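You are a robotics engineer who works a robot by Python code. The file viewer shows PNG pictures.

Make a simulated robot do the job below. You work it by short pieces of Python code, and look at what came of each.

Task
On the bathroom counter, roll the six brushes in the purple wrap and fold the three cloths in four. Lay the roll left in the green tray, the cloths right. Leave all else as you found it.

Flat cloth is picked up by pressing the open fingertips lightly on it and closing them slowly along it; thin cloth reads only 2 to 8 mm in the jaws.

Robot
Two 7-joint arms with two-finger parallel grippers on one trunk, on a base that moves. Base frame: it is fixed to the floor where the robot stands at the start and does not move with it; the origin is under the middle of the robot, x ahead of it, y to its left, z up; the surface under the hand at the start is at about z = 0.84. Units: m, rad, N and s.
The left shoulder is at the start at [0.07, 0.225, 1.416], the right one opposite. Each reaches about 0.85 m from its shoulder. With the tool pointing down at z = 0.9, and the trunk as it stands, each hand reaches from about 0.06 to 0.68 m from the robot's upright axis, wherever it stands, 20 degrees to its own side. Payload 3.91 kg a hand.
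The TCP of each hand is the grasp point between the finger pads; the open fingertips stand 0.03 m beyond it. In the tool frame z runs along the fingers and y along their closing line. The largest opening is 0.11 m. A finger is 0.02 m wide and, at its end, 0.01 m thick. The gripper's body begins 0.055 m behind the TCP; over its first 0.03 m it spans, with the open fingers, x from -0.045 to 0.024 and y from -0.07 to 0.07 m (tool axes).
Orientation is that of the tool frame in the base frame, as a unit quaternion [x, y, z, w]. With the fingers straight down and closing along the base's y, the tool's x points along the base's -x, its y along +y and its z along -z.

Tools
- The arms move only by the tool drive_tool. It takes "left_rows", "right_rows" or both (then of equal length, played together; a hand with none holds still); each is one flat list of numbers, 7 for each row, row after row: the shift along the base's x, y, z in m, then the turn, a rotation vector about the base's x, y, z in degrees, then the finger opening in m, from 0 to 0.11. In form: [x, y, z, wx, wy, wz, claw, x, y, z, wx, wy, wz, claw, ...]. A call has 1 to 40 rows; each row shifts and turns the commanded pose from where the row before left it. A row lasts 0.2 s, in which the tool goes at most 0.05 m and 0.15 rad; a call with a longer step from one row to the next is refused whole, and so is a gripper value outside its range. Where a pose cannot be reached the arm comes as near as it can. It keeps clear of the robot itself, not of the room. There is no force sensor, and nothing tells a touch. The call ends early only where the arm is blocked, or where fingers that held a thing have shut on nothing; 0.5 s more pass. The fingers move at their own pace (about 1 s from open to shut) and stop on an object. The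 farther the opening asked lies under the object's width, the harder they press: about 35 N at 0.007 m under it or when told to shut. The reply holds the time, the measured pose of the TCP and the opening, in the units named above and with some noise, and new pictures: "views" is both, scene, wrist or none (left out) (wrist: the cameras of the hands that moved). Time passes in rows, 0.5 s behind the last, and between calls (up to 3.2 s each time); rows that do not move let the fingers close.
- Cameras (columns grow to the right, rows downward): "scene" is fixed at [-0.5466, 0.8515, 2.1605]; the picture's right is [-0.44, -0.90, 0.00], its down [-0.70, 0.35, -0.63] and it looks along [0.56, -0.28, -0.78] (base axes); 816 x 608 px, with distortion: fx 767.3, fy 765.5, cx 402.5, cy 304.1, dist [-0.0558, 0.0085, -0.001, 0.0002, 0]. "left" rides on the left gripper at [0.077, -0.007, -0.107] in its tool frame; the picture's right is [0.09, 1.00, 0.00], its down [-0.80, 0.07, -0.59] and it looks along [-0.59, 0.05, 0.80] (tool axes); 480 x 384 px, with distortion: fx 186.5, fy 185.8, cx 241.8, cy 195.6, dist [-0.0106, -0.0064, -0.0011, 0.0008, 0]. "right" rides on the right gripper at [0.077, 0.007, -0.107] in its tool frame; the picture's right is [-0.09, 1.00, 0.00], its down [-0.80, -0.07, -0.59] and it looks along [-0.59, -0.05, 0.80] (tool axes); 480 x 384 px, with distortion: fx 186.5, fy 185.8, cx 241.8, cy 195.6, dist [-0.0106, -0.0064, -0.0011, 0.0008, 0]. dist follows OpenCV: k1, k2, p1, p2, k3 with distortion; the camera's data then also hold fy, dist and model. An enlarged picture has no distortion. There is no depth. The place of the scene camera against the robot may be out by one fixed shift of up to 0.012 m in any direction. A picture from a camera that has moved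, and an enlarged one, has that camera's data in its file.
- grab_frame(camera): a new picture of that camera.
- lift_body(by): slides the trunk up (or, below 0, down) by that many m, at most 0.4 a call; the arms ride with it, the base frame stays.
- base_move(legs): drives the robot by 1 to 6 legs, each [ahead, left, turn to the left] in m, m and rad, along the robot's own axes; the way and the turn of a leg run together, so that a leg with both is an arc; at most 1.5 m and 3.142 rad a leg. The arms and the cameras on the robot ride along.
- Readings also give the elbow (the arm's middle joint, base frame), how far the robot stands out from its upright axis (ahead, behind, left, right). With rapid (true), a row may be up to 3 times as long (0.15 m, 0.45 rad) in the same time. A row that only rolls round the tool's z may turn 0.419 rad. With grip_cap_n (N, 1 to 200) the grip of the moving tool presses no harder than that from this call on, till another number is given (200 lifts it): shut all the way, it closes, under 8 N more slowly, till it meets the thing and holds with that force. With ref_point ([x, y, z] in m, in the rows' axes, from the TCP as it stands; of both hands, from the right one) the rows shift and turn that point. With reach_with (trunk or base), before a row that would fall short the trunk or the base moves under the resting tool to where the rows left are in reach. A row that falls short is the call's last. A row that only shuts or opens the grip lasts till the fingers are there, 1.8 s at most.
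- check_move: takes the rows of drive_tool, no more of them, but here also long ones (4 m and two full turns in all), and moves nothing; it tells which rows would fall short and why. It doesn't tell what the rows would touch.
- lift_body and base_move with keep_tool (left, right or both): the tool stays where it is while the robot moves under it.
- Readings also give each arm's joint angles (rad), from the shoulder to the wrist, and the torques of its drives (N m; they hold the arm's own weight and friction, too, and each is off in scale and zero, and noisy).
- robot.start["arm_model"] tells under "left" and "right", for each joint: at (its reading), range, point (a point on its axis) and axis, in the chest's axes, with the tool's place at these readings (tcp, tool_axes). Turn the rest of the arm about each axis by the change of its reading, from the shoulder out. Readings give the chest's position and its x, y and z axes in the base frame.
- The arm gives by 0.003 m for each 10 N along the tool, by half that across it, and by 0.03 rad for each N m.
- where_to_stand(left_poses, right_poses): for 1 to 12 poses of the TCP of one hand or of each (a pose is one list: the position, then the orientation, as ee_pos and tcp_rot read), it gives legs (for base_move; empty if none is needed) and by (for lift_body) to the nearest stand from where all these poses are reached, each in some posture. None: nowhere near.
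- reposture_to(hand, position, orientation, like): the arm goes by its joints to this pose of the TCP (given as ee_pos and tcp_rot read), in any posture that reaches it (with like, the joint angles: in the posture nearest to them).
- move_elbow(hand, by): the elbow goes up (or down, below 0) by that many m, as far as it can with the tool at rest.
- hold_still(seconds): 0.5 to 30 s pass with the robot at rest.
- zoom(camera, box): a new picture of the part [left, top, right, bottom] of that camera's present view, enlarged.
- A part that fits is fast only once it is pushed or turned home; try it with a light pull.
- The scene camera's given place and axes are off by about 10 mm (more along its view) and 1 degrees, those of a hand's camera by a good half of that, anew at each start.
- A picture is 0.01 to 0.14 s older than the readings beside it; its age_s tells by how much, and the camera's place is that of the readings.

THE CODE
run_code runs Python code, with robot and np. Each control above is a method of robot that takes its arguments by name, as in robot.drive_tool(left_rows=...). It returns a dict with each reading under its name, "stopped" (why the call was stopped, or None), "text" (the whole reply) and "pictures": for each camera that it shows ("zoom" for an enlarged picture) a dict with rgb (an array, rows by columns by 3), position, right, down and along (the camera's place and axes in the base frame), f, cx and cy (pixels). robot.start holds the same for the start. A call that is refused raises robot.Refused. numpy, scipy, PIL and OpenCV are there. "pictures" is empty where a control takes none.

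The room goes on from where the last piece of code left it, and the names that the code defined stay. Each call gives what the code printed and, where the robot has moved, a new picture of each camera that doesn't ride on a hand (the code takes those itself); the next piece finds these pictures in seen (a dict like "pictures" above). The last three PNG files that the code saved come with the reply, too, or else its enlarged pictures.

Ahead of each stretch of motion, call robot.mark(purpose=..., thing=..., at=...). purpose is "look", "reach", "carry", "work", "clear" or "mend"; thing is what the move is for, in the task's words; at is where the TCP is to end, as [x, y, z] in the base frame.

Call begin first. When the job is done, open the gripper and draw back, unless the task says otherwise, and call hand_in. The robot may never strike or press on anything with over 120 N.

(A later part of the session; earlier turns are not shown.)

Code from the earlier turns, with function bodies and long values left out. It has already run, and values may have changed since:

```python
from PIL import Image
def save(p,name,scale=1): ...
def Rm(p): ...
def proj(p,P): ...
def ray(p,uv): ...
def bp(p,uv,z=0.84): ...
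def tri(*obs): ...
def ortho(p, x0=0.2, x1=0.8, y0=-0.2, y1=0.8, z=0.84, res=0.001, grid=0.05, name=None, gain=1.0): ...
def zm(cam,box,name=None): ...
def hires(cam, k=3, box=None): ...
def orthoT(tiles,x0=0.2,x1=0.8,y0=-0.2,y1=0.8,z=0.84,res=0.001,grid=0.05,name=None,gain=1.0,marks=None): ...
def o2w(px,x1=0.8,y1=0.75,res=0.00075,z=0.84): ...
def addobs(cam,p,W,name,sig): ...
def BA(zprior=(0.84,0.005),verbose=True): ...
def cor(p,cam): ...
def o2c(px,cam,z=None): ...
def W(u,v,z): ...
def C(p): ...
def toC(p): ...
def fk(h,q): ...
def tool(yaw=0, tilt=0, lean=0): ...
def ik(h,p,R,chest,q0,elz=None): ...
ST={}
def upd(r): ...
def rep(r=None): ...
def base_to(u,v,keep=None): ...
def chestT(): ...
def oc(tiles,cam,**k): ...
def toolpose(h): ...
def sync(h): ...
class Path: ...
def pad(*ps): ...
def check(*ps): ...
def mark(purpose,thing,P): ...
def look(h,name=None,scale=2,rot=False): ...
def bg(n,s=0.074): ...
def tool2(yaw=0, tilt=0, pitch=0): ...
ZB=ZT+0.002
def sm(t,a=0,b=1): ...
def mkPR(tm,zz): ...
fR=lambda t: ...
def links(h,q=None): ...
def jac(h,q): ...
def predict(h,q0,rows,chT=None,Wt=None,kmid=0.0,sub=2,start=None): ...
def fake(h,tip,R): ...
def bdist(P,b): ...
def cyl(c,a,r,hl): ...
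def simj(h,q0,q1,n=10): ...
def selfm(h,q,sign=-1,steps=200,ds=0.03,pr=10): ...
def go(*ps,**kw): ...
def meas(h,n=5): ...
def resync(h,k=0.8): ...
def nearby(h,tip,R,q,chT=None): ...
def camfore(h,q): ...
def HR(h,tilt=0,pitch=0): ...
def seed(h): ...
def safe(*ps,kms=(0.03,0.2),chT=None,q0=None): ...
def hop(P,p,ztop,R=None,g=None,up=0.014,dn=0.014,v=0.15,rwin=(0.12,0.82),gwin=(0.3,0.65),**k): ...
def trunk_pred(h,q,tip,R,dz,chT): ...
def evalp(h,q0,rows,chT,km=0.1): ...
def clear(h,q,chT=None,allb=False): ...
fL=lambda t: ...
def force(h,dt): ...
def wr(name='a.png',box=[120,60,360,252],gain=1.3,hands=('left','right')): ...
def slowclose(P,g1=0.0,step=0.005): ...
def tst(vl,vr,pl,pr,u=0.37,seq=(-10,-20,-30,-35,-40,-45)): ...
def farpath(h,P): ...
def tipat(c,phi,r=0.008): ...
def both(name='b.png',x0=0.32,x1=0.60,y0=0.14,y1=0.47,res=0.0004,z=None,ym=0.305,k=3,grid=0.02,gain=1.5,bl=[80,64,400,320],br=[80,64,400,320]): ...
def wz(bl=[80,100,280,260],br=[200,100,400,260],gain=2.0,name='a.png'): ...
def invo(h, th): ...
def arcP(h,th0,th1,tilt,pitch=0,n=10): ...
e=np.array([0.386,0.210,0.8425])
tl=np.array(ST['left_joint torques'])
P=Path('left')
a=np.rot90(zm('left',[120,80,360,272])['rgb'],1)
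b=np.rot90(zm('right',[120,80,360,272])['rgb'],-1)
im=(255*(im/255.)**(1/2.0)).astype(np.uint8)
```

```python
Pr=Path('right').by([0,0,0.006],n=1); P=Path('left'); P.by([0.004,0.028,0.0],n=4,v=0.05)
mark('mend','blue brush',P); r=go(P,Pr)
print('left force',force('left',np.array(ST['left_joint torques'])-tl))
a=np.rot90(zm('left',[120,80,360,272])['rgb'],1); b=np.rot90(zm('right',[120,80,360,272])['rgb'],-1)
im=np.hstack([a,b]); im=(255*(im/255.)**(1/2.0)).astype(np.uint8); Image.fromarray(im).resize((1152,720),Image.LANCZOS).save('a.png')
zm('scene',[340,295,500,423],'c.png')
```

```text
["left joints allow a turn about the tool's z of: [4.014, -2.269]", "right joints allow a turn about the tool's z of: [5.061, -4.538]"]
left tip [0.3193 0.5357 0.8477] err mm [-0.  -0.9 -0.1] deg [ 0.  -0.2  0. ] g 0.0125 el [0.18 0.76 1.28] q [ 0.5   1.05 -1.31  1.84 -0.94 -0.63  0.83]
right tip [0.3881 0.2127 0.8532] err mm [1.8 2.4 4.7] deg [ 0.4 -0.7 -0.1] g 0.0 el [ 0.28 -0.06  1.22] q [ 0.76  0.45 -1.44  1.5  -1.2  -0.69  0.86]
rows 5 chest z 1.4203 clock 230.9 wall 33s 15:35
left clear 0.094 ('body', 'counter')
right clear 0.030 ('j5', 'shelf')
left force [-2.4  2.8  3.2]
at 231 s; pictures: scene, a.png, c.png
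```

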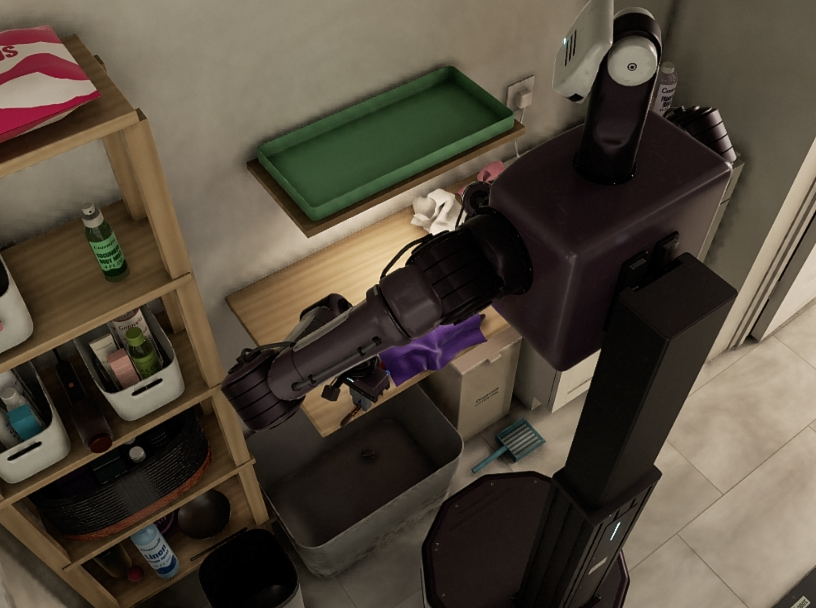

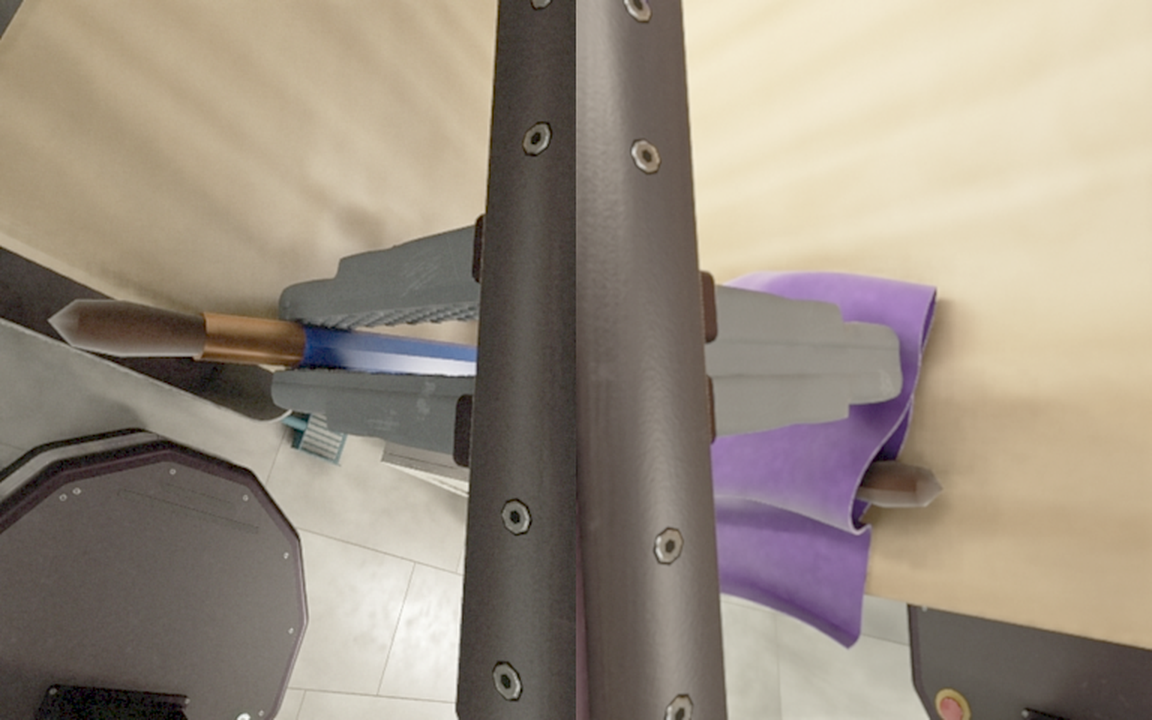

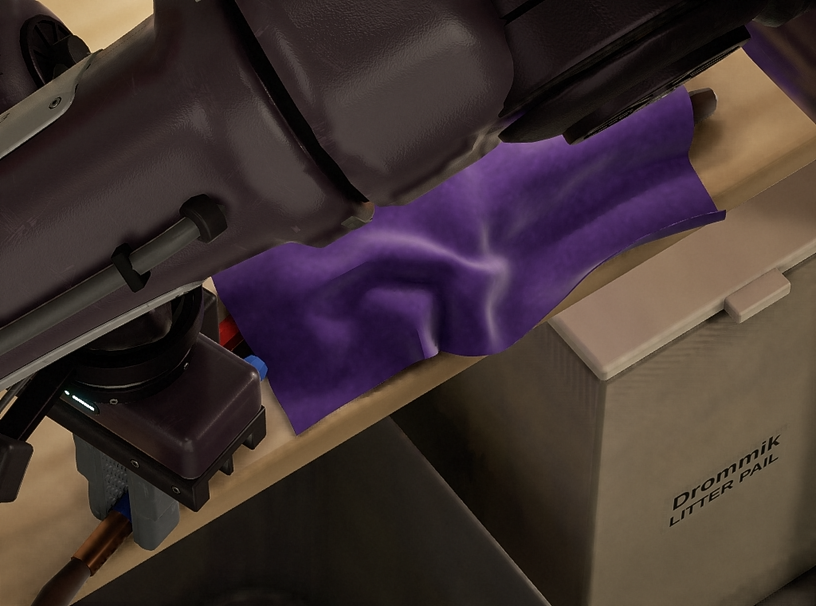

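```python
P=Path('left'); e=np.array([0.425,0.560,0.8422]); R0=tool2(-89.5,0,0)
P.bez([P.p+[0.0,0.012,0.02],e+[-0.02,0,0.035],e+[0,0,0.015],e],R0,n=8,v=0.12,rwin=(0.15,0.8)); P.grip(0.03)
P.bez([e+[0,0,0.03],[0.40,0.52,0.90],[0.375,0.47,0.905]],HR('left',5,0),0.03,n=6,v=0.15)
Pr=Path('right'); Pr.bez([Pr.p+[0,0,0.03],[0.37,0.215,0.91],[0.36,0.225,0.925]],HR('right',12,0),0.03,n=7,v=0.12,rwin=(0.3,1),gwin=(0.4,0.9))
safe(P,Pr,kms=(0.1,))
```

```text
left 15 rows err 0.000 shel 0.044(j5,r8) cam 0.081 j6 -0.73..-0.48 |j5| 1.22 end [ 0.59  0.88 -1.19  1.88 -1.22 -0.73  0.73]
right 7 rows err 0.000 shel 0.020(j5,r2) cam 0.081 j6 -0.95..-0.69 |j5| 1.40 end [ 0.76  0.49 -1.43  1.85 -1.4  -0.95  1.2 ]
at 231 s; pictures: none, as the robot has not moved
```

```python
Pr=Path('right'); Pr.bez([Pr.p+[-0.002,0,0.025],[0.36,0.215,0.90],[0.35,0.225,0.92]],HR('right',14,0),0.03,n=7,v=0.12,rwin=(0.15,1),gwin=(0.4,0.9))
safe(Pr,kms=(0.1,))
mark('mend','blue brush',P); r=go(P,Pr,grip_cap_n=200)
wr(box=[60,0,420,288],gain=1.7)
both('b.png',x0=0.28,x1=0.47,y0=0.16,y1=0.52,ym=0.34,res=0.0003,z=ZB+0.010,bl=[80,64,400,320],br=[80,64,400,320],gain=1.8)
```

```text
right 7 rows err 0.000 shel 0.027(j5,r1) cam 0.081 j6 -1.03..-0.69 |j5| 1.36 end [ 0.71  0.5  -1.43  1.88 -1.36 -1.03  1.18]
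["left joints allow a turn about the tool's z of: [4.014, -2.443]", "right joints allow a turn about the tool's z of: [5.236, -4.887]"]
left tip [0.375  0.4687 0.9041] err mm [-0.1 -1.2 -0.9] deg [-0.  -0.2 -0.1] g 0.0301 el [0.22 0.73 1.27] q [ 0.68  0.89 -1.3   1.9  -1.18 -0.71  0.77]
right tip [0.3507 0.2257 0.9195] err mm [ 0.7  0.6 -0.5] deg [ 0.3 -0.   0. ] g 0.0306 el [ 0.27 -0.07  1.22] q [ 0.74  0.52 -1.48  1.9  -1.33 -1.01  1.19]
rows 15 chest z 1.421 clock 235.2 wall 18s 15:36
left clear 0.056 ('j5', 'shelf')
right clear 0.094 ('j5', 'shelf')
at 235 s; pictures: scene, a.png, b.png
```

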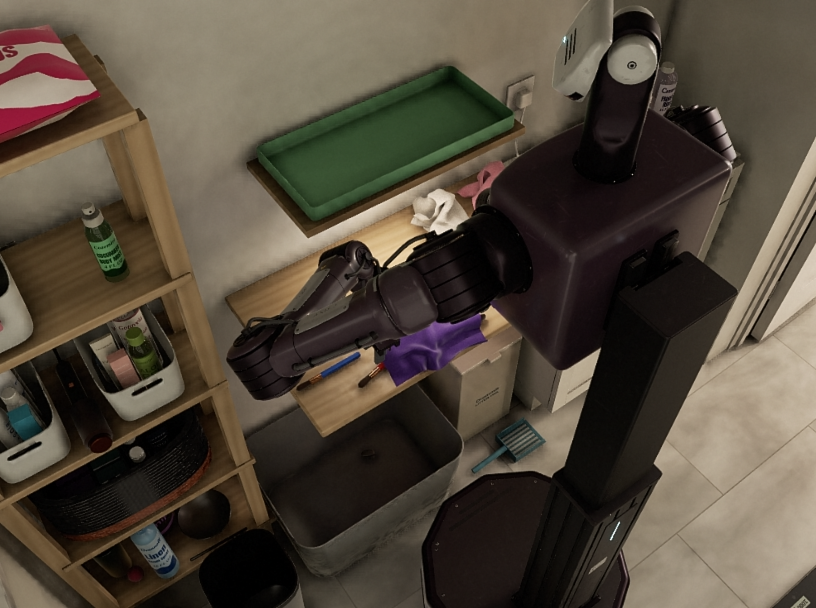

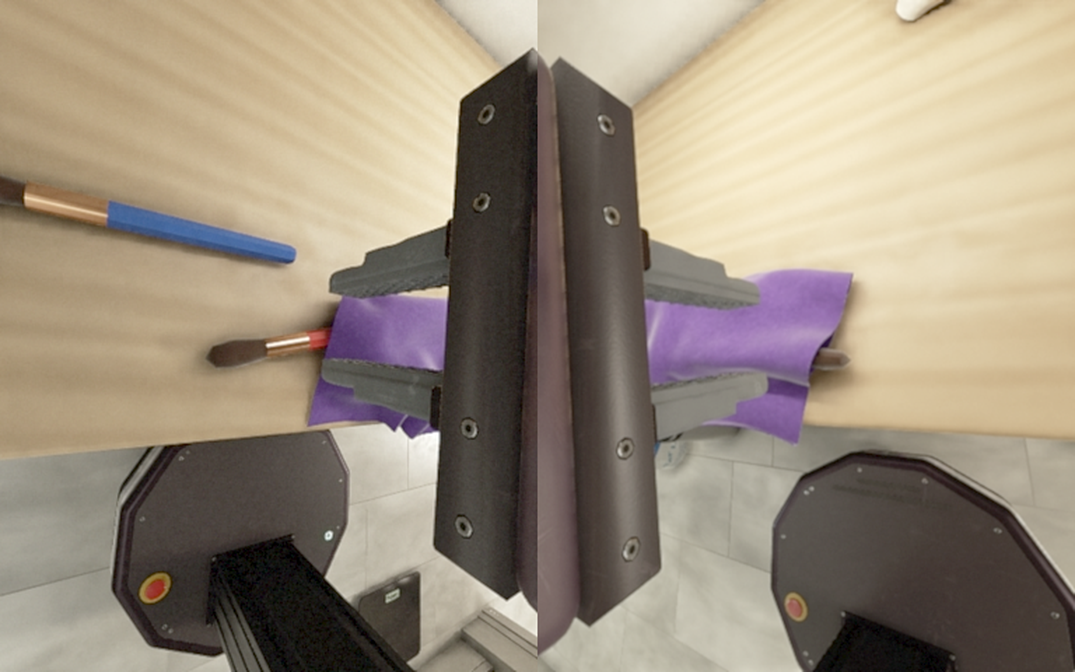

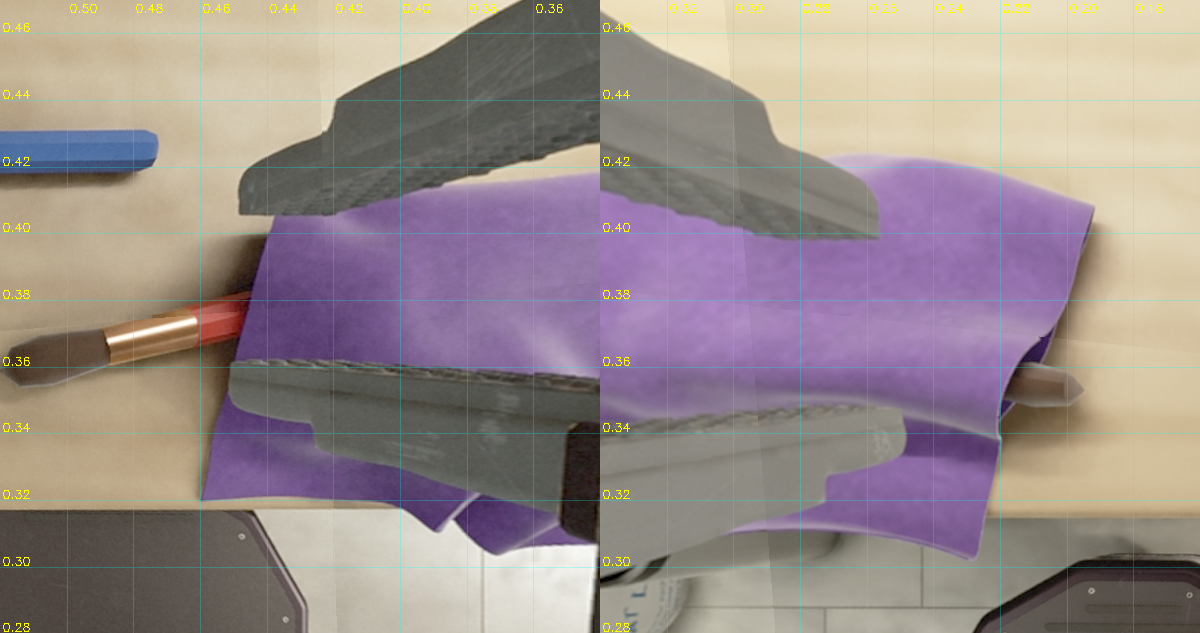

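```python
for h in ('left','right'):
    print(h); o=selfm(h,ST[h+'_joint angles'],-1,steps=120,pr=12)
oc(hires('right',4,[120,96,360,288]),'right',name='a.png',x0=0.29,x1=0.43,y0=0.17,y1=0.33,res=0.0002,z=ZB+0.002,grid=0.01,gain=1.8)
oc(hires('left',4,[120,96,360,288]),'left',name='b.png',x0=0.29,x1=0.43,y0=0.36,y1=0.52,res=0.0002,z=ZB+0.002,grid=0.01,gain=1.8)
zm('scene',[370,300,500,404],'c.png')
```

```text
left
0 [ 0.66  0.89 -1.28  1.89 -1.19 -0.71  0.77] el [0.221 0.725 1.265] 0.057 ('j5', 'shelf')
12 [ 0.46  0.85 -1.03  1.88 -1.27 -0.8   0.69] el [0.195 0.717 1.237] 0.058 ('j5', 'shelf')
24 [ 0.27  0.76 -0.78  1.86 -1.36 -0.9   0.6 ] el [0.167 0.701 1.207] 0.061 ('j5', 'shelf')
36 [ 0.12  0.64 -0.54  1.85 -1.46 -1.02  0.51] el [0.138 0.674 1.178] 0.068 ('j5', 'shelf')
37 [ 0.1   0.62 -0.52  1.84 -1.47 -1.03  0.5 ] el [0.136 0.672 1.176] 0.069 ('j5', 'shelf')
right
0 [ 0.72  0.52 -1.46  1.9  -1.33 -1.02  1.18] el [ 0.268 -0.077  1.219] 0.094 ('j5', 'shelf')
12 [ 0.52  0.5  -1.23  1.89 -1.39 -1.14  1.04] el [ 0.228 -0.074  1.188] 0.094 ('j5', 'shelf')
24 [ 0.33  0.46 -1.01  1.88 -1.41 -1.26  0.88] el [ 0.186 -0.064  1.162] 0.099 ('j5', 'shelf')
36 [ 0.16  0.41 -0.84  1.9  -1.34 -1.35  0.65] el [ 0.146 -0.052  1.145] 0.112 ('j5', 'shelf')
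48 [ 0.05  0.4  -0.75  1.93 -1.15 -1.41  0.39] el [ 0.117 -0.049  1.14 ] 0.131 ('j5', 'shelf')
57 [-0.    0.4  -0.73  1.95 -0.97 -1.42  0.2 ] el [ 0.101 -0.051  1.139] 0.138 ('body', 'shelf')
at 235 s; pictures: a.png, b.png, c.png
```

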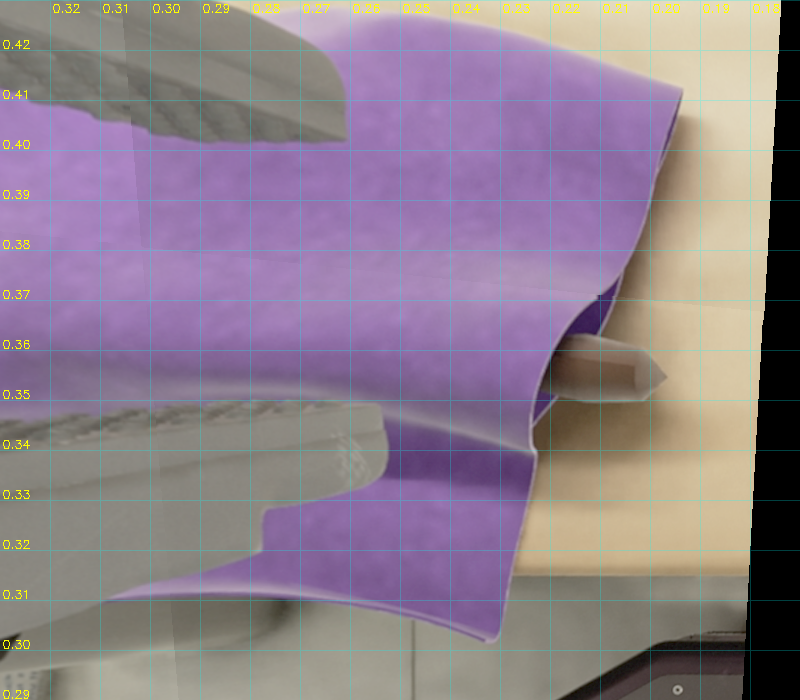

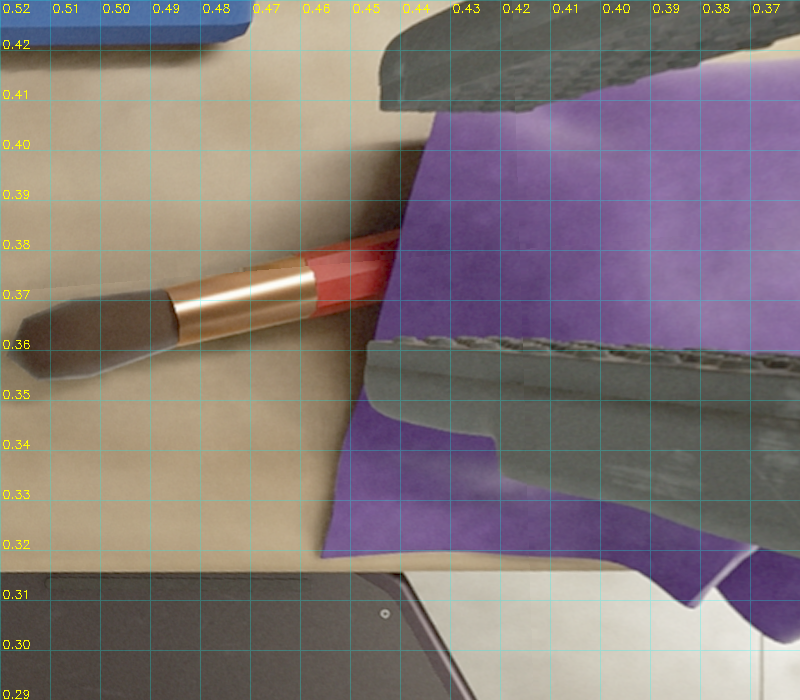

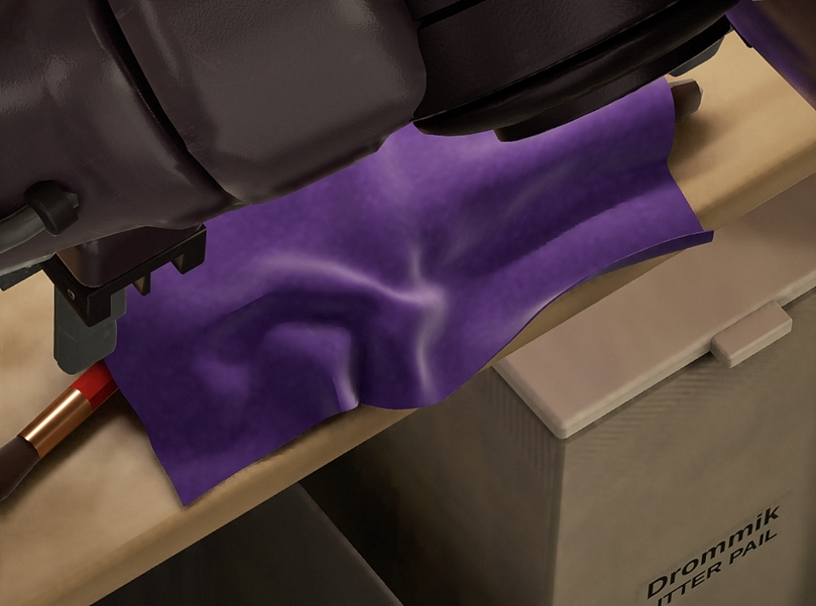

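```python
PT={'left':np.array([0.3275,0.437,0.8391]),'right':np.array([0.312,0.247,0.8393])}
def topinch(h,e,g,R=None,up=0.03):
    P=Path(h); R=HR(h,0,0) if R is None else R
    P.bez([(P.p+e)/2+[0,0,0.02],e+[0,0,up],e+[0,0,0.008]],R,g,n=6,v=0.15,rwin=(0,0.8),gwin=(0,0.6)); P.line(e,n=2); return P
Ps=[topinch(h,PT[h],0.027) for h in ('left','right')]
safe(*Ps,kms=(0.1,))
def openarc(P,ve):
    p0=P.p.copy(); P.bez([p0+[0.0,0,0.06],[0.36,(p0[1]+ve)/2,0.965],[0.43,ve,0.96]],HR(P.h,40,0),n=10,v=0.12); return P
for h,ve in (('left',0.443),('right',0.225)):
    P=topinch(h,PT[h],0.027); openarc(P,ve); n1=len(P.rows); P.bez([[0.50,ve,0.955],[0.56,ve,0.90],[0.62,ve,0.86]],HR(h,35,0),v=0.12)
    for km in (0.03,0.2):
        Q,s=evalp(h,ST[h+'_joint angles'],P.rows,chestT(),km); print(h,s,np.round(Q[n1-1],2),np.round(Q[-1],2))
```

```text
left 8 rows err 0.000 shel 0.056(j5,r1) cam 0.081 j6 -0.75..-0.70 |j5| 1.18 end [ 0.55  0.76 -1.34  1.73 -1.07 -0.75  0.69]
right 8 rows err 0.000  cam 0.081 j6 -1.00..-0.84 |j5| 1.35 end [ 0.63  0.38 -1.46  1.57 -1.21 -0.85  0.96]
left err 0.000 shel 0.019(fore,r29) coun 0.050(body,r29) cam 0.076 j6 -1.12..-0.67 |j5| 1.18 [ 0.85  1.01 -1.91  2.13  0.3  -1.09 -0.08] [ 0.78  0.58 -1.45  1.25 -0.29 -0.67  0.09]
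left err 0.000 shel 0.029(j5,r29) coun 0.050(body,r29) cam 0.076 j6 -1.12..-0.71 |j5| 1.19 [ 0.61  1.03 -1.67  2.12  0.37 -1.08 -0.27] [ 0.55  0.53 -1.11  1.25 -0.24 -0.73 -0.24]
right err 0.000 shel -0.006(fore,r29) coun 0.050(body,r29) cam 0.078 j6 -1.29..-0.66 |j5| 1.35 [ 1.08  0.51 -1.92  1.96 -0.76 -1.28  1.04] [ 1.05  0.24 -1.89  1.08 -0.44 -0.66  0.61]
right err 0.000 shel 0.025(j5,r29) coun 0.050(body,r29) cam 0.072 j6 -1.34..-0.82 |j5| 1.35 [ 0.98  0.59 -1.86  1.99 -0.48 -1.32  0.7 ] [ 0.73  0.3  -1.37  1.11 -0.26 -0.82 -0.01]
at 235 s; pictures: none, as the robot has not moved
```

```python
mark('mend','purple wrap',Ps[0]); r=go(*Ps,grip_cap_n=200)
Ps=[Path(h).grip(0.0) for h in ('left','right')]; r=go(*Ps,grip_cap_n=20)
wr(box=[160,100,320,228],gain=1.9)
```

```text
["left joints allow a turn about the tool's z of: [4.189, -5.236]", "right joints allow a turn about the tool's z of: [5.061, -4.712]"]
left tip [0.3272 0.4362 0.841 ] err mm [-0.4 -0.7  1.9] deg [-0.1 -0.2 -0.1] g 0.0271 el [0.23 0.7  1.23] q [ 0.6   0.76 -1.41  1.75 -1.06 -0.74  0.73]
right tip [0.3126 0.2478 0.8412] err mm [0.5 0.8 1.9] deg [-0.1 -0.2 -0.1] g 0.0275 el [ 0.26 -0.04  1.2 ] q [ 0.66  0.39 -1.5   1.59 -1.2  -0.83  1.  ]
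rows 8 chest z 1.4206 clock 237.0 wall 12s 15:38
left clear 0.087 ('body', 'counter')
right clear 0.088 ('body', 'counter')
["left joints allow a turn about the tool's z of: [4.189, -5.236]", "right joints allow a turn about the tool's z of: [5.061, -4.712]"]
left tip [0.328  0.4356 0.841 ] err mm [ 0.2 -1.3  1.9] deg [-0.1 -0.4 -0. ] g 0.0018 el [0.23 0.7  1.23] q [ 0.6   0.76 -1.41  1.75 -1.06 -0.74  0.74]
right tip [0.3132 0.2475 0.8412] err mm [0.9 0.6 1.9] deg [-0.  -0.5  0.3] g 0.0079 el [ 0.26 -0.04  1.2 ] q [ 0.66  0.39 -1.5   1.59 -1.2  -0.83  0.99]
rows 1 chest z 1.4204 clock 239.2 wall 26s 15:38
left clear 0.088 ('body', 'counter')
right clear 0.087 ('body', 'counter')
at 239 s; pictures: scene, a.png
```

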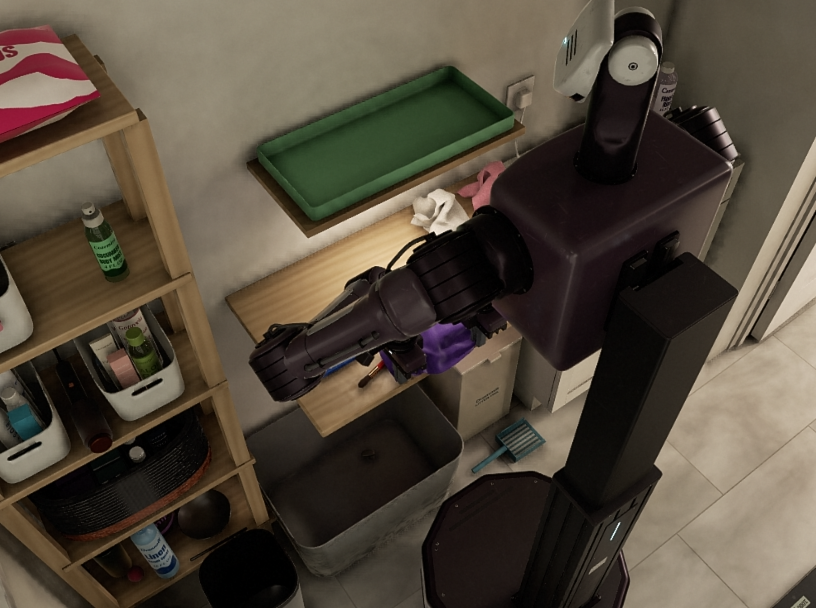

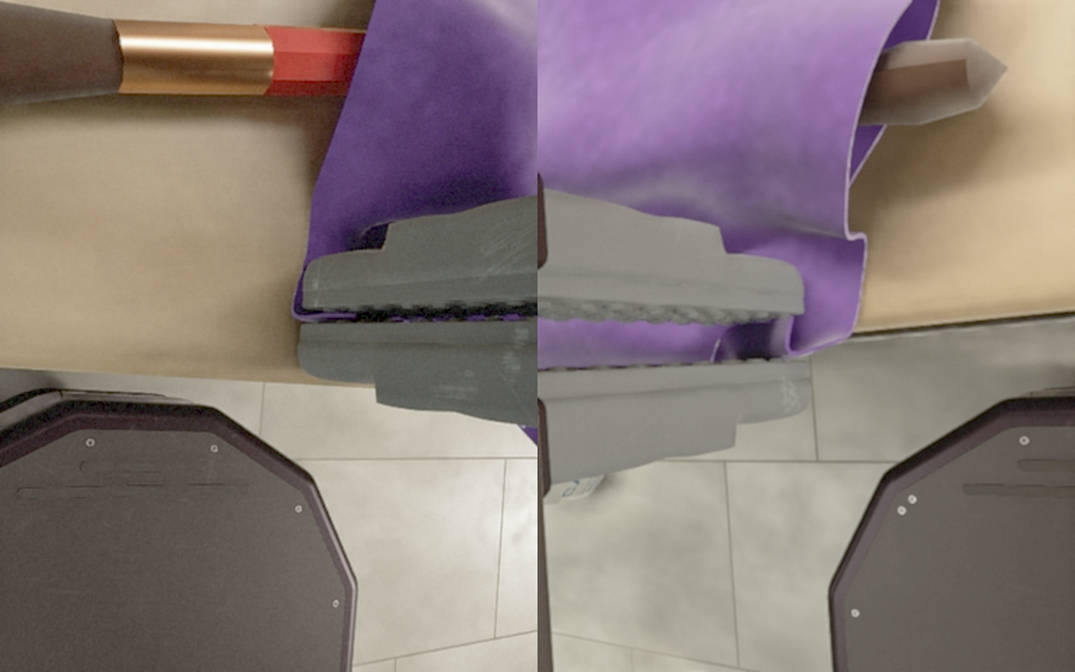

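```python
Ps=[]
for h,ve in (('left',0.438),('right',0.226)):
    P=Path(h); p0=P.p.copy(); P.bez([p0+[0.0,0,0.06],[0.36,(p0[1]+ve)/2,0.962],[0.435,ve,0.955]],HR(h,40,0),n=12,v=0.1); Ps.append(P)
safe(*Ps,kms=(0.1,)); mark('mend','purple wrap',Ps[0]); r=go(*Ps)
wr(box=[60,40,420,328],gain=1.7)
both('b.png',x0=0.29,x1=0.47,y0=0.16,y1=0.54,ym=0.335,res=0.0003,z=ZB+0.008,bl=[0,0,320,256],br=[160,0,480,256],gain=1.9)
```

```text
left 12 rows err 0.000  cam 0.076 j6 -1.12..-0.76 |j5| 1.05 end [ 0.75  1.   -1.79  2.1   0.29 -1.09 -0.13]
right 12 rows err 0.000  cam 0.075 j6 -1.30..-0.86 |j5| 1.30 end [ 1.03  0.55 -1.89  1.95 -0.58 -1.29  0.83]
["left joints allow a turn about the tool's z of: [4.014, -4.887]", "right joints allow a turn about the tool's z of: [4.887, -5.061]"]
left tip [0.4347 0.4374 0.9554] err mm [-0.2 -0.5  0.4] deg [-0.   0.2 -0.1] g 0.0018 el [0.24 0.74 1.31] q [ 0.98  0.96 -2.02  2.11  0.22 -1.12  0.06]
right tip [0.4353 0.2262 0.9551] err mm [0.2 0.1 0. ] deg [ 0.2 -0.1 -0.2] g 0.0062 el [ 0.33 -0.07  1.29] q [ 1.11  0.5  -1.96  1.96 -0.73 -1.27  1.06]
rows 12 chest z 1.4196 clock 242.2 wall 32s 15:39
left clear 0.103 ('body', 'shelf')
right clear 0.104 ('body', 'shelf')
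at 242 s; pictures: scene, a.png, b.png
```

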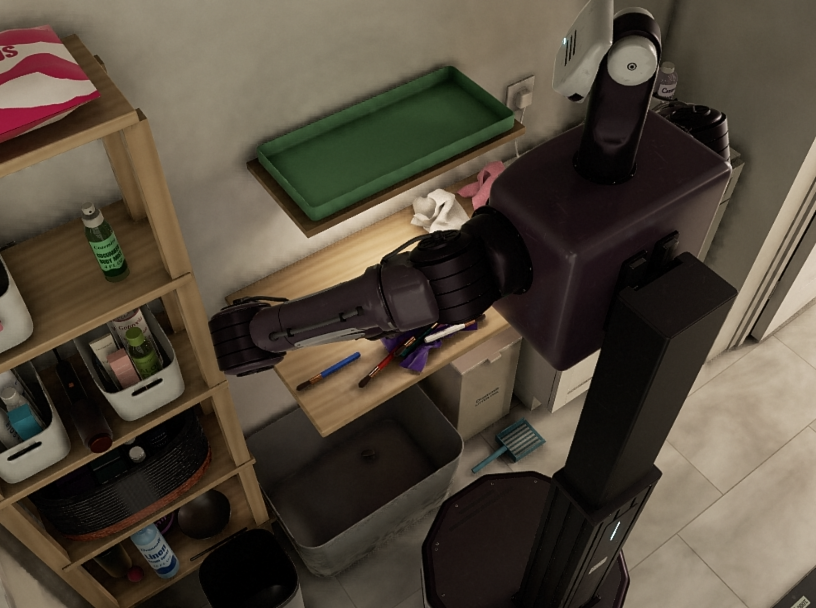

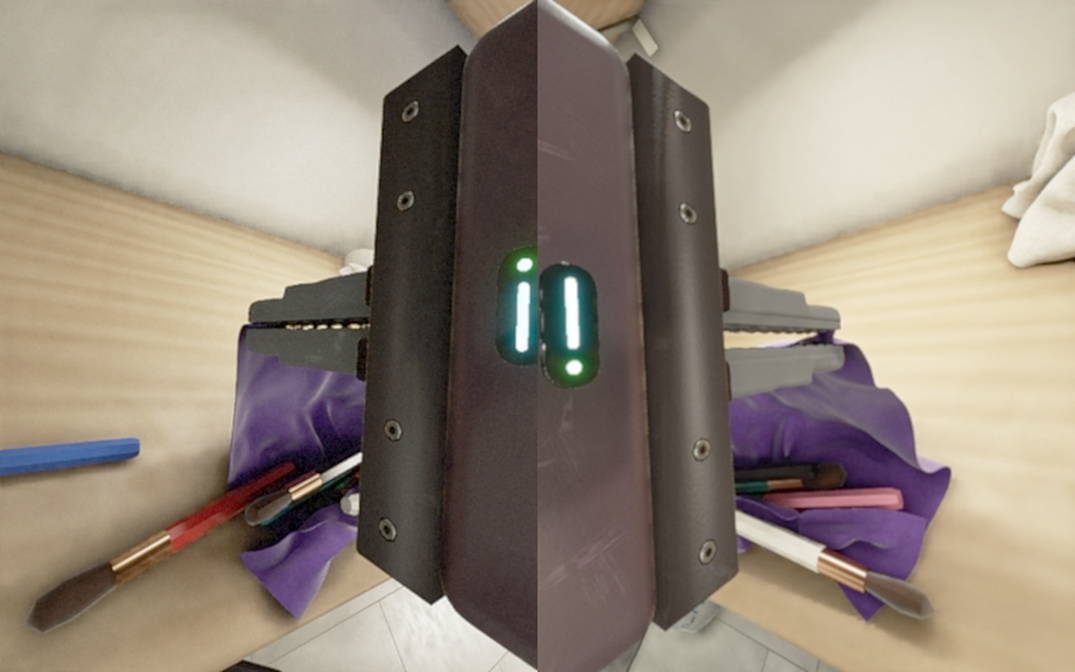

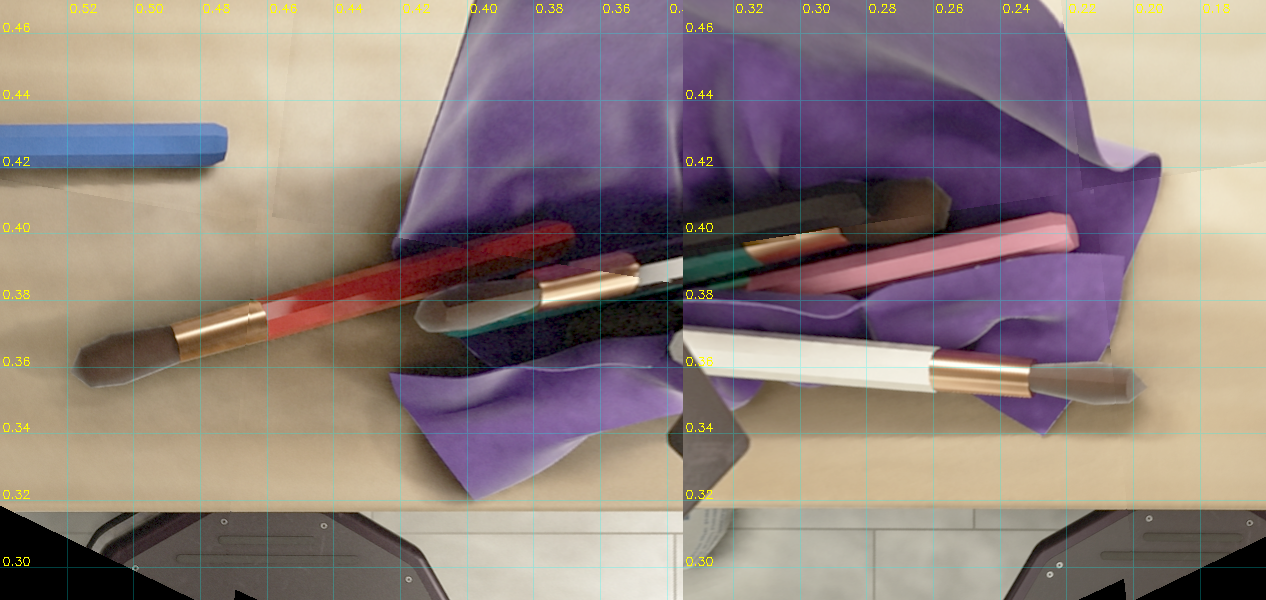

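```python
QE={}
for h in ('left','right'):
    print(h); o=selfm(h,ST[h+'_joint angles'],-1,steps=150,pr=20); QE[h]=o
def dragP(h,ve,ue=0.645):
    P=Path(h); P.bez([[0.47,ve,0.95],[0.52,ve,0.91],[0.545,ve,0.868]],HR(h,36,0),v=0.12,ease=(True,False)); P.line([ue,ve,0.856],HR(h,33,0),v=0.1,ease=(False,True)); return P
for h,ve in (('left',0.44),('right',0.222)):
    for k in (len(QE[h])//2,len(QE[h])*3//4,len(QE[h])-2):
        print('start',k,np.round(QE[h][k],2)); safe(dragP(h,ve),q0=QE[h][k],kms=(0.05,))
```

```text
left
0 [ 0.96  0.97 -2.01  2.11  0.22 -1.12  0.05] el [0.24  0.74  1.308] 0.103 ('body', 'shelf')
20 [ 0.61  1.   -1.67  2.11  0.37 -1.09 -0.27] el [0.194 0.745 1.273] 0.103 ('body', 'shelf')
40 [ 0.25  0.95 -1.31  2.1   0.47 -1.06 -0.56] el [0.145 0.737 1.238] 0.103 ('body', 'shelf')
60 [-0.08  0.81 -0.95  2.1   0.53 -1.   -0.88] el [0.087 0.711 1.202] 0.103 ('body', 'shelf')
80 [-0.34  0.56 -0.65  2.1   0.54 -0.93 -1.23] el [0.019 0.654 1.17 ] 0.103 ('body', 'shelf')
100 [-0.52  0.21 -0.4   2.1   0.47 -0.84 -1.6 ] el [-0.039  0.56   1.155] 0.103 ('body', 'shelf')
102 [-0.53  0.17 -0.38  2.1   0.46 -0.83 -1.63] el [-0.043  0.549  1.155] 0.103 ('body', 'shelf')
right
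0 [ 1.11  0.51 -1.95  1.96 -0.72 -1.27  1.03] el [ 0.326 -0.077  1.291] 0.104 ('body', 'shelf')
20 [ 0.98  0.61 -1.88  1.98 -0.35 -1.31  0.6 ] el [ 0.297 -0.102  1.27 ] 0.104 ('body', 'shelf')
40 [ 0.86  0.65 -1.84  1.99  0.05 -1.32  0.17] el [ 0.273 -0.113  1.252] 0.104 ('body', 'shelf')
60 [ 0.72  0.65 -1.79  1.98  0.44 -1.3  -0.26] el [ 0.249 -0.113  1.229] 0.104 ('body', 'shelf')
80 [ 0.53  0.62 -1.66  1.95  0.78 -1.26 -0.69] el [ 0.216 -0.103  1.197] 0.104 ('body', 'shelf')
100 [ 0.27  0.53 -1.41  1.93  0.99 -1.15 -1.1 ] el [ 0.162 -0.081  1.162] 0.104 ('body', 'shelf')
120 [-0.02  0.38 -1.1   1.92  1.03 -1.   -1.45] el [ 0.09  -0.04   1.134] 0.104 ('body', 'shelf')
135 [-0.23  0.2  -0.87  1.93  0.96 -0.87 -1.68] el [0.034 0.01  1.127] 0.104 ('body', 'shelf')
start 51 [ 0.07  0.89 -1.11  2.1   0.51 -1.03 -0.73]
left 13 rows err 0.000 shel 0.019(j5,r13) coun 0.050(body,r13) cam 0.080 j6 -1.02..-0.75 |j5| 0.39 end [ 0.47  0.38 -0.81  1.12 -0.24 -0.75 -0.53]
start 77 [-0.31  0.61 -0.69  2.1   0.54 -0.94 -1.18]
left 13 rows err 0.000 shel 0.031(j5,r13) coun 0.050(body,r13) cam 0.081 j6 -0.96..-0.79 |j5| 0.46 end [ 0.35  0.25 -0.56  1.12 -0.12 -0.79 -0.87]
start 101 [-0.52  0.19 -0.39  2.1   0.47 -0.84 -1.61]
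left 13 rows err 0.000 shel 0.043(j5,r13) coun 0.050(body,r13) cam 0.081 j6 -0.89..-0.81 |j5| 0.43 end [ 0.27  0.11 -0.36  1.13  0.   -0.81 -1.19]
start 68 [ 0.65  0.64 -1.75  1.97  0.59 -1.29 -0.43]
right 13 rows err 0.000 shel 0.017(j5,r13) coun 0.050(body,r13) cam 0.072 j6 -1.27..-0.82 |j5| 0.49 end [ 0.6   0.18 -1.03  0.97 -0.17 -0.82 -0.42]
start 102 [ 0.24  0.52 -1.38  1.92  1.   -1.14 -1.13]
right 13 rows err 0.000 shel 0.031(j5,r13) coun 0.050(body,r13) cam 0.081 j6 -1.15..-0.84 |j5| 0.90 end [ 0.47  0.09 -0.8   0.98  0.01 -0.84 -0.79]
start 134 [-0.21  0.22 -0.88  1.93  0.97 -0.88 -1.66]
right 13 rows err 0.000 shel 0.042(j5,r13) coun 0.050(body,r13) cam 0.081 j6 -0.94..-0.81 |j5| 0.94 end [ 0.38 -0.03 -0.57  0.97  0.19 -0.81 -1.16]
at 242 s; pictures: none, as the robot has not moved
```

```python
robot.mark(purpose='mend',thing='purple wrap',at=[float(x) for x in ST['left_ee_pos']])
for h,by in (('left',-0.135),('right',-0.145)):
    r=upd(robot.move_elbow(hand=h,by=by)); print(r['stopped'],[l for l in r['text'].split('\n') if 'short' in l or 'as far' in l])
r=upd(robot.lift_body(by=-0.08,keep_tool='both')); print(r['stopped'],[l for l in r['text'].split('\n') if 'short' in l])
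rep()
for h in ('left','right'): print(resync(h,0.0))
Ps=[dragP('left',0.44,0.63),dragP('right',0.222,0.63)]; safe(*Ps); check(*Ps)
```

```text
None []
None []
None []
left p [0.4155 0.4373 0.9781] z [ 0.639 -0.002 -0.77 ] y [0.77 0.   0.64] g 0.0018 el [0.056 0.693 1.107] q [-0.22  0.71 -0.74  2.31  0.66 -1.16 -1.22]
right p [0.4172 0.2256 0.9775] z [ 0.644  0.001 -0.765] y [-0.77  0.01 -0.64] g 0.0062 el [ 0.262 -0.083  1.139] q [ 0.73  0.54 -1.8   2.1   1.37 -1.48 -1.17]
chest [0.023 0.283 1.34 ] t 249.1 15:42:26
[-0.2 -0.7  0.1]
[ 1.5 -0.4 -0.5]
left 13 rows err 0.000 shel 0.055(j6,r10) coun 0.050(body,r13) cam 0.081 j6 -1.16..-1.04 |j5| 0.50 end [ 0.21  0.21 -0.36  1.46 -0.11 -1.04 -1.06]
left 13 rows err 0.000 shel 0.035(j5,r13) coun 0.050(body,r13) cam 0.080 j6 -1.17..-0.98 |j5| 0.46 end [ 0.37  0.43 -0.61  1.44 -0.39 -0.98 -0.53]
right 13 rows err 0.000 shel 0.057(j6,r11) coun 0.050(body,r13) cam 0.077 j6 -1.44..-1.07 |j5| 1.29 end [ 0.31  0.05 -0.6   1.33  0.21 -1.07 -1.17]
right 13 rows err 0.000 shel 0.044(j5,r13) coun 0.050(body,r13) cam 0.075 j6 -1.44..-1.08 |j5| 1.17 end [ 0.45  0.22 -0.79  1.33 -0.15 -1.08 -0.63]
13 rows: every row is in reach
at 249 s; pictures: scene
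```

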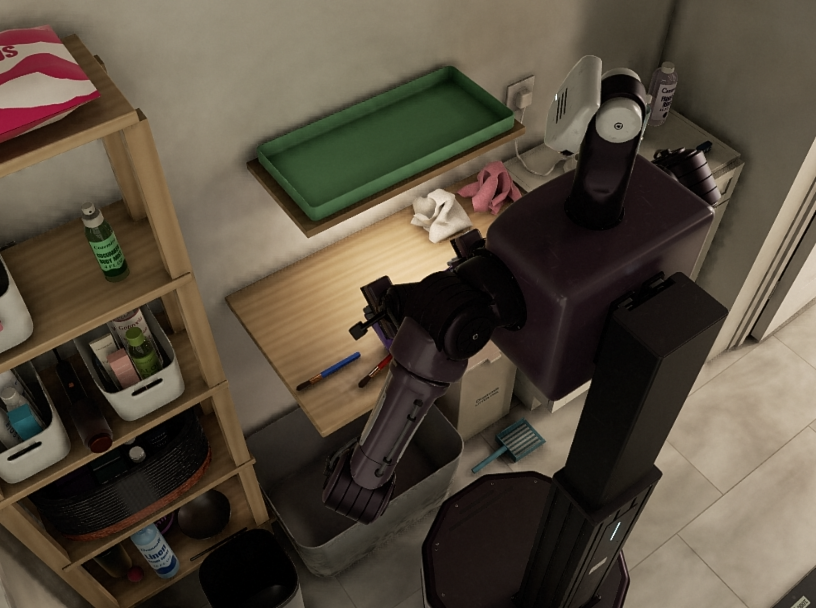

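```python
mark('mend','purple wrap',Ps[0]); r=go(*Ps)
wr(box=[0,0,480,384],gain=1.6)
both('b.png',x0=0.34,x1=0.68,y0=0.14,y1=0.56,ym=0.335,res=0.0005,z=ZB+0.004,bl=[0,0,320,256],br=[160,0,480,256],gain=1.9)
```

```text
["left joints allow a turn about the tool's z of: [4.189, -1.047]", "right joints allow a turn about the tool's z of: [0.524, -4.363]"]
left tip [0.6299 0.4394 0.8553] err mm [-0.2 -0.7 -0.8] deg [ 0.1 -0.2  0.1] g 0.0018 el [0.16 0.55 1.05] q [ 0.18  0.16 -0.33  1.48 -0.   -1.05 -1.2 ]
right tip [0.631  0.2219 0.8558] err mm [ 1.  -0.2 -0.3] deg [ 0.  -0.1  0.3] g 0.0062 el [0.19 0.06 1.06] q [ 0.29  0.03 -0.57  1.35  0.26 -1.06 -1.25]
rows 13 chest z 1.34 clock 252.1 wall 36s 15:43
left clear 0.050 ('body', 'counter')
right clear 0.051 ('body', 'counter')
at 252 s; pictures: scene, a.png, b.png
```

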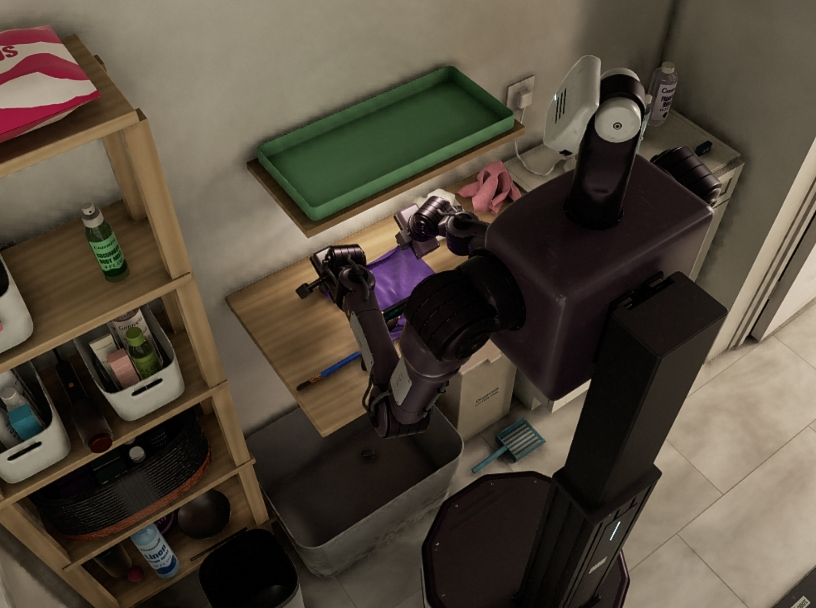

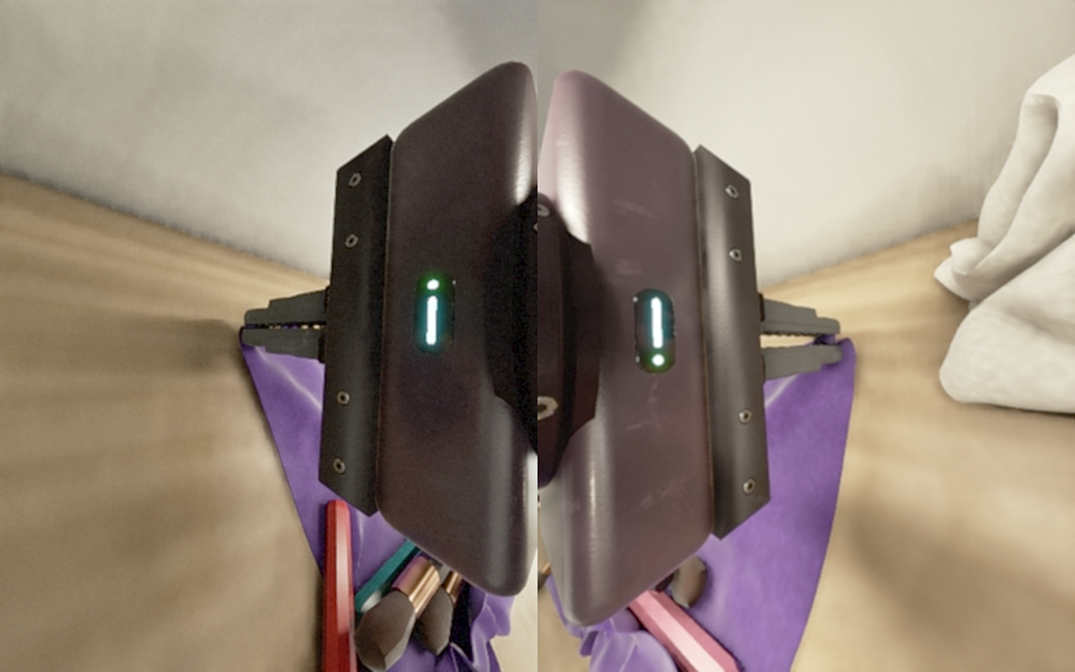

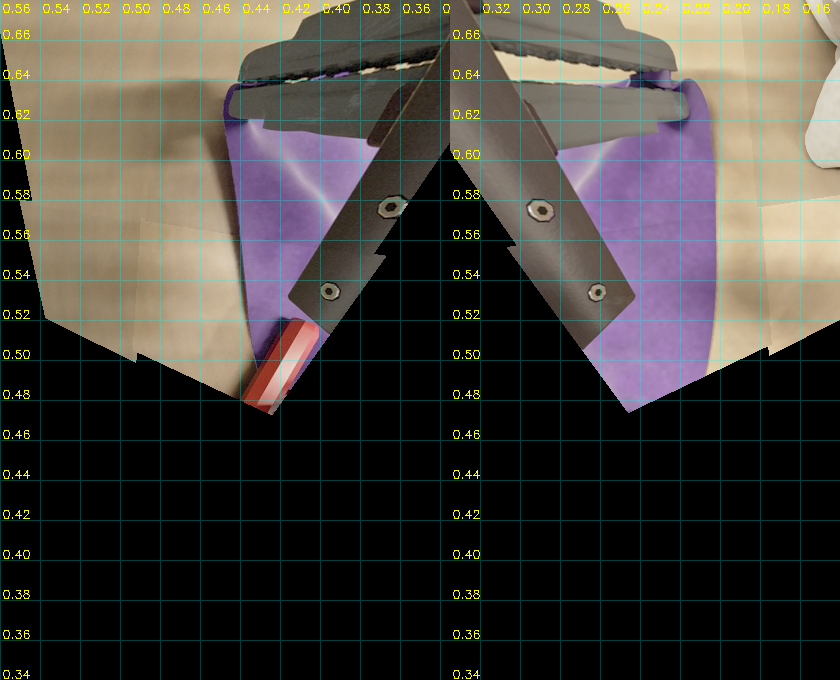

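```python
zm('scene',[320,215,460,327],'c.png')
both('b.png',x0=0.38,x1=0.66,y0=0.14,y1=0.56,ym=0.335,res=0.0004,z=ZB+0.004,bl=[0,64,320,320],br=[160,64,480,320],gain=1.9)
wz(bl=[160,100,280,196],br=[200,100,320,196],gain=1.6)
```

```text
at 252 s; pictures: c.png, b.png, a.png
```

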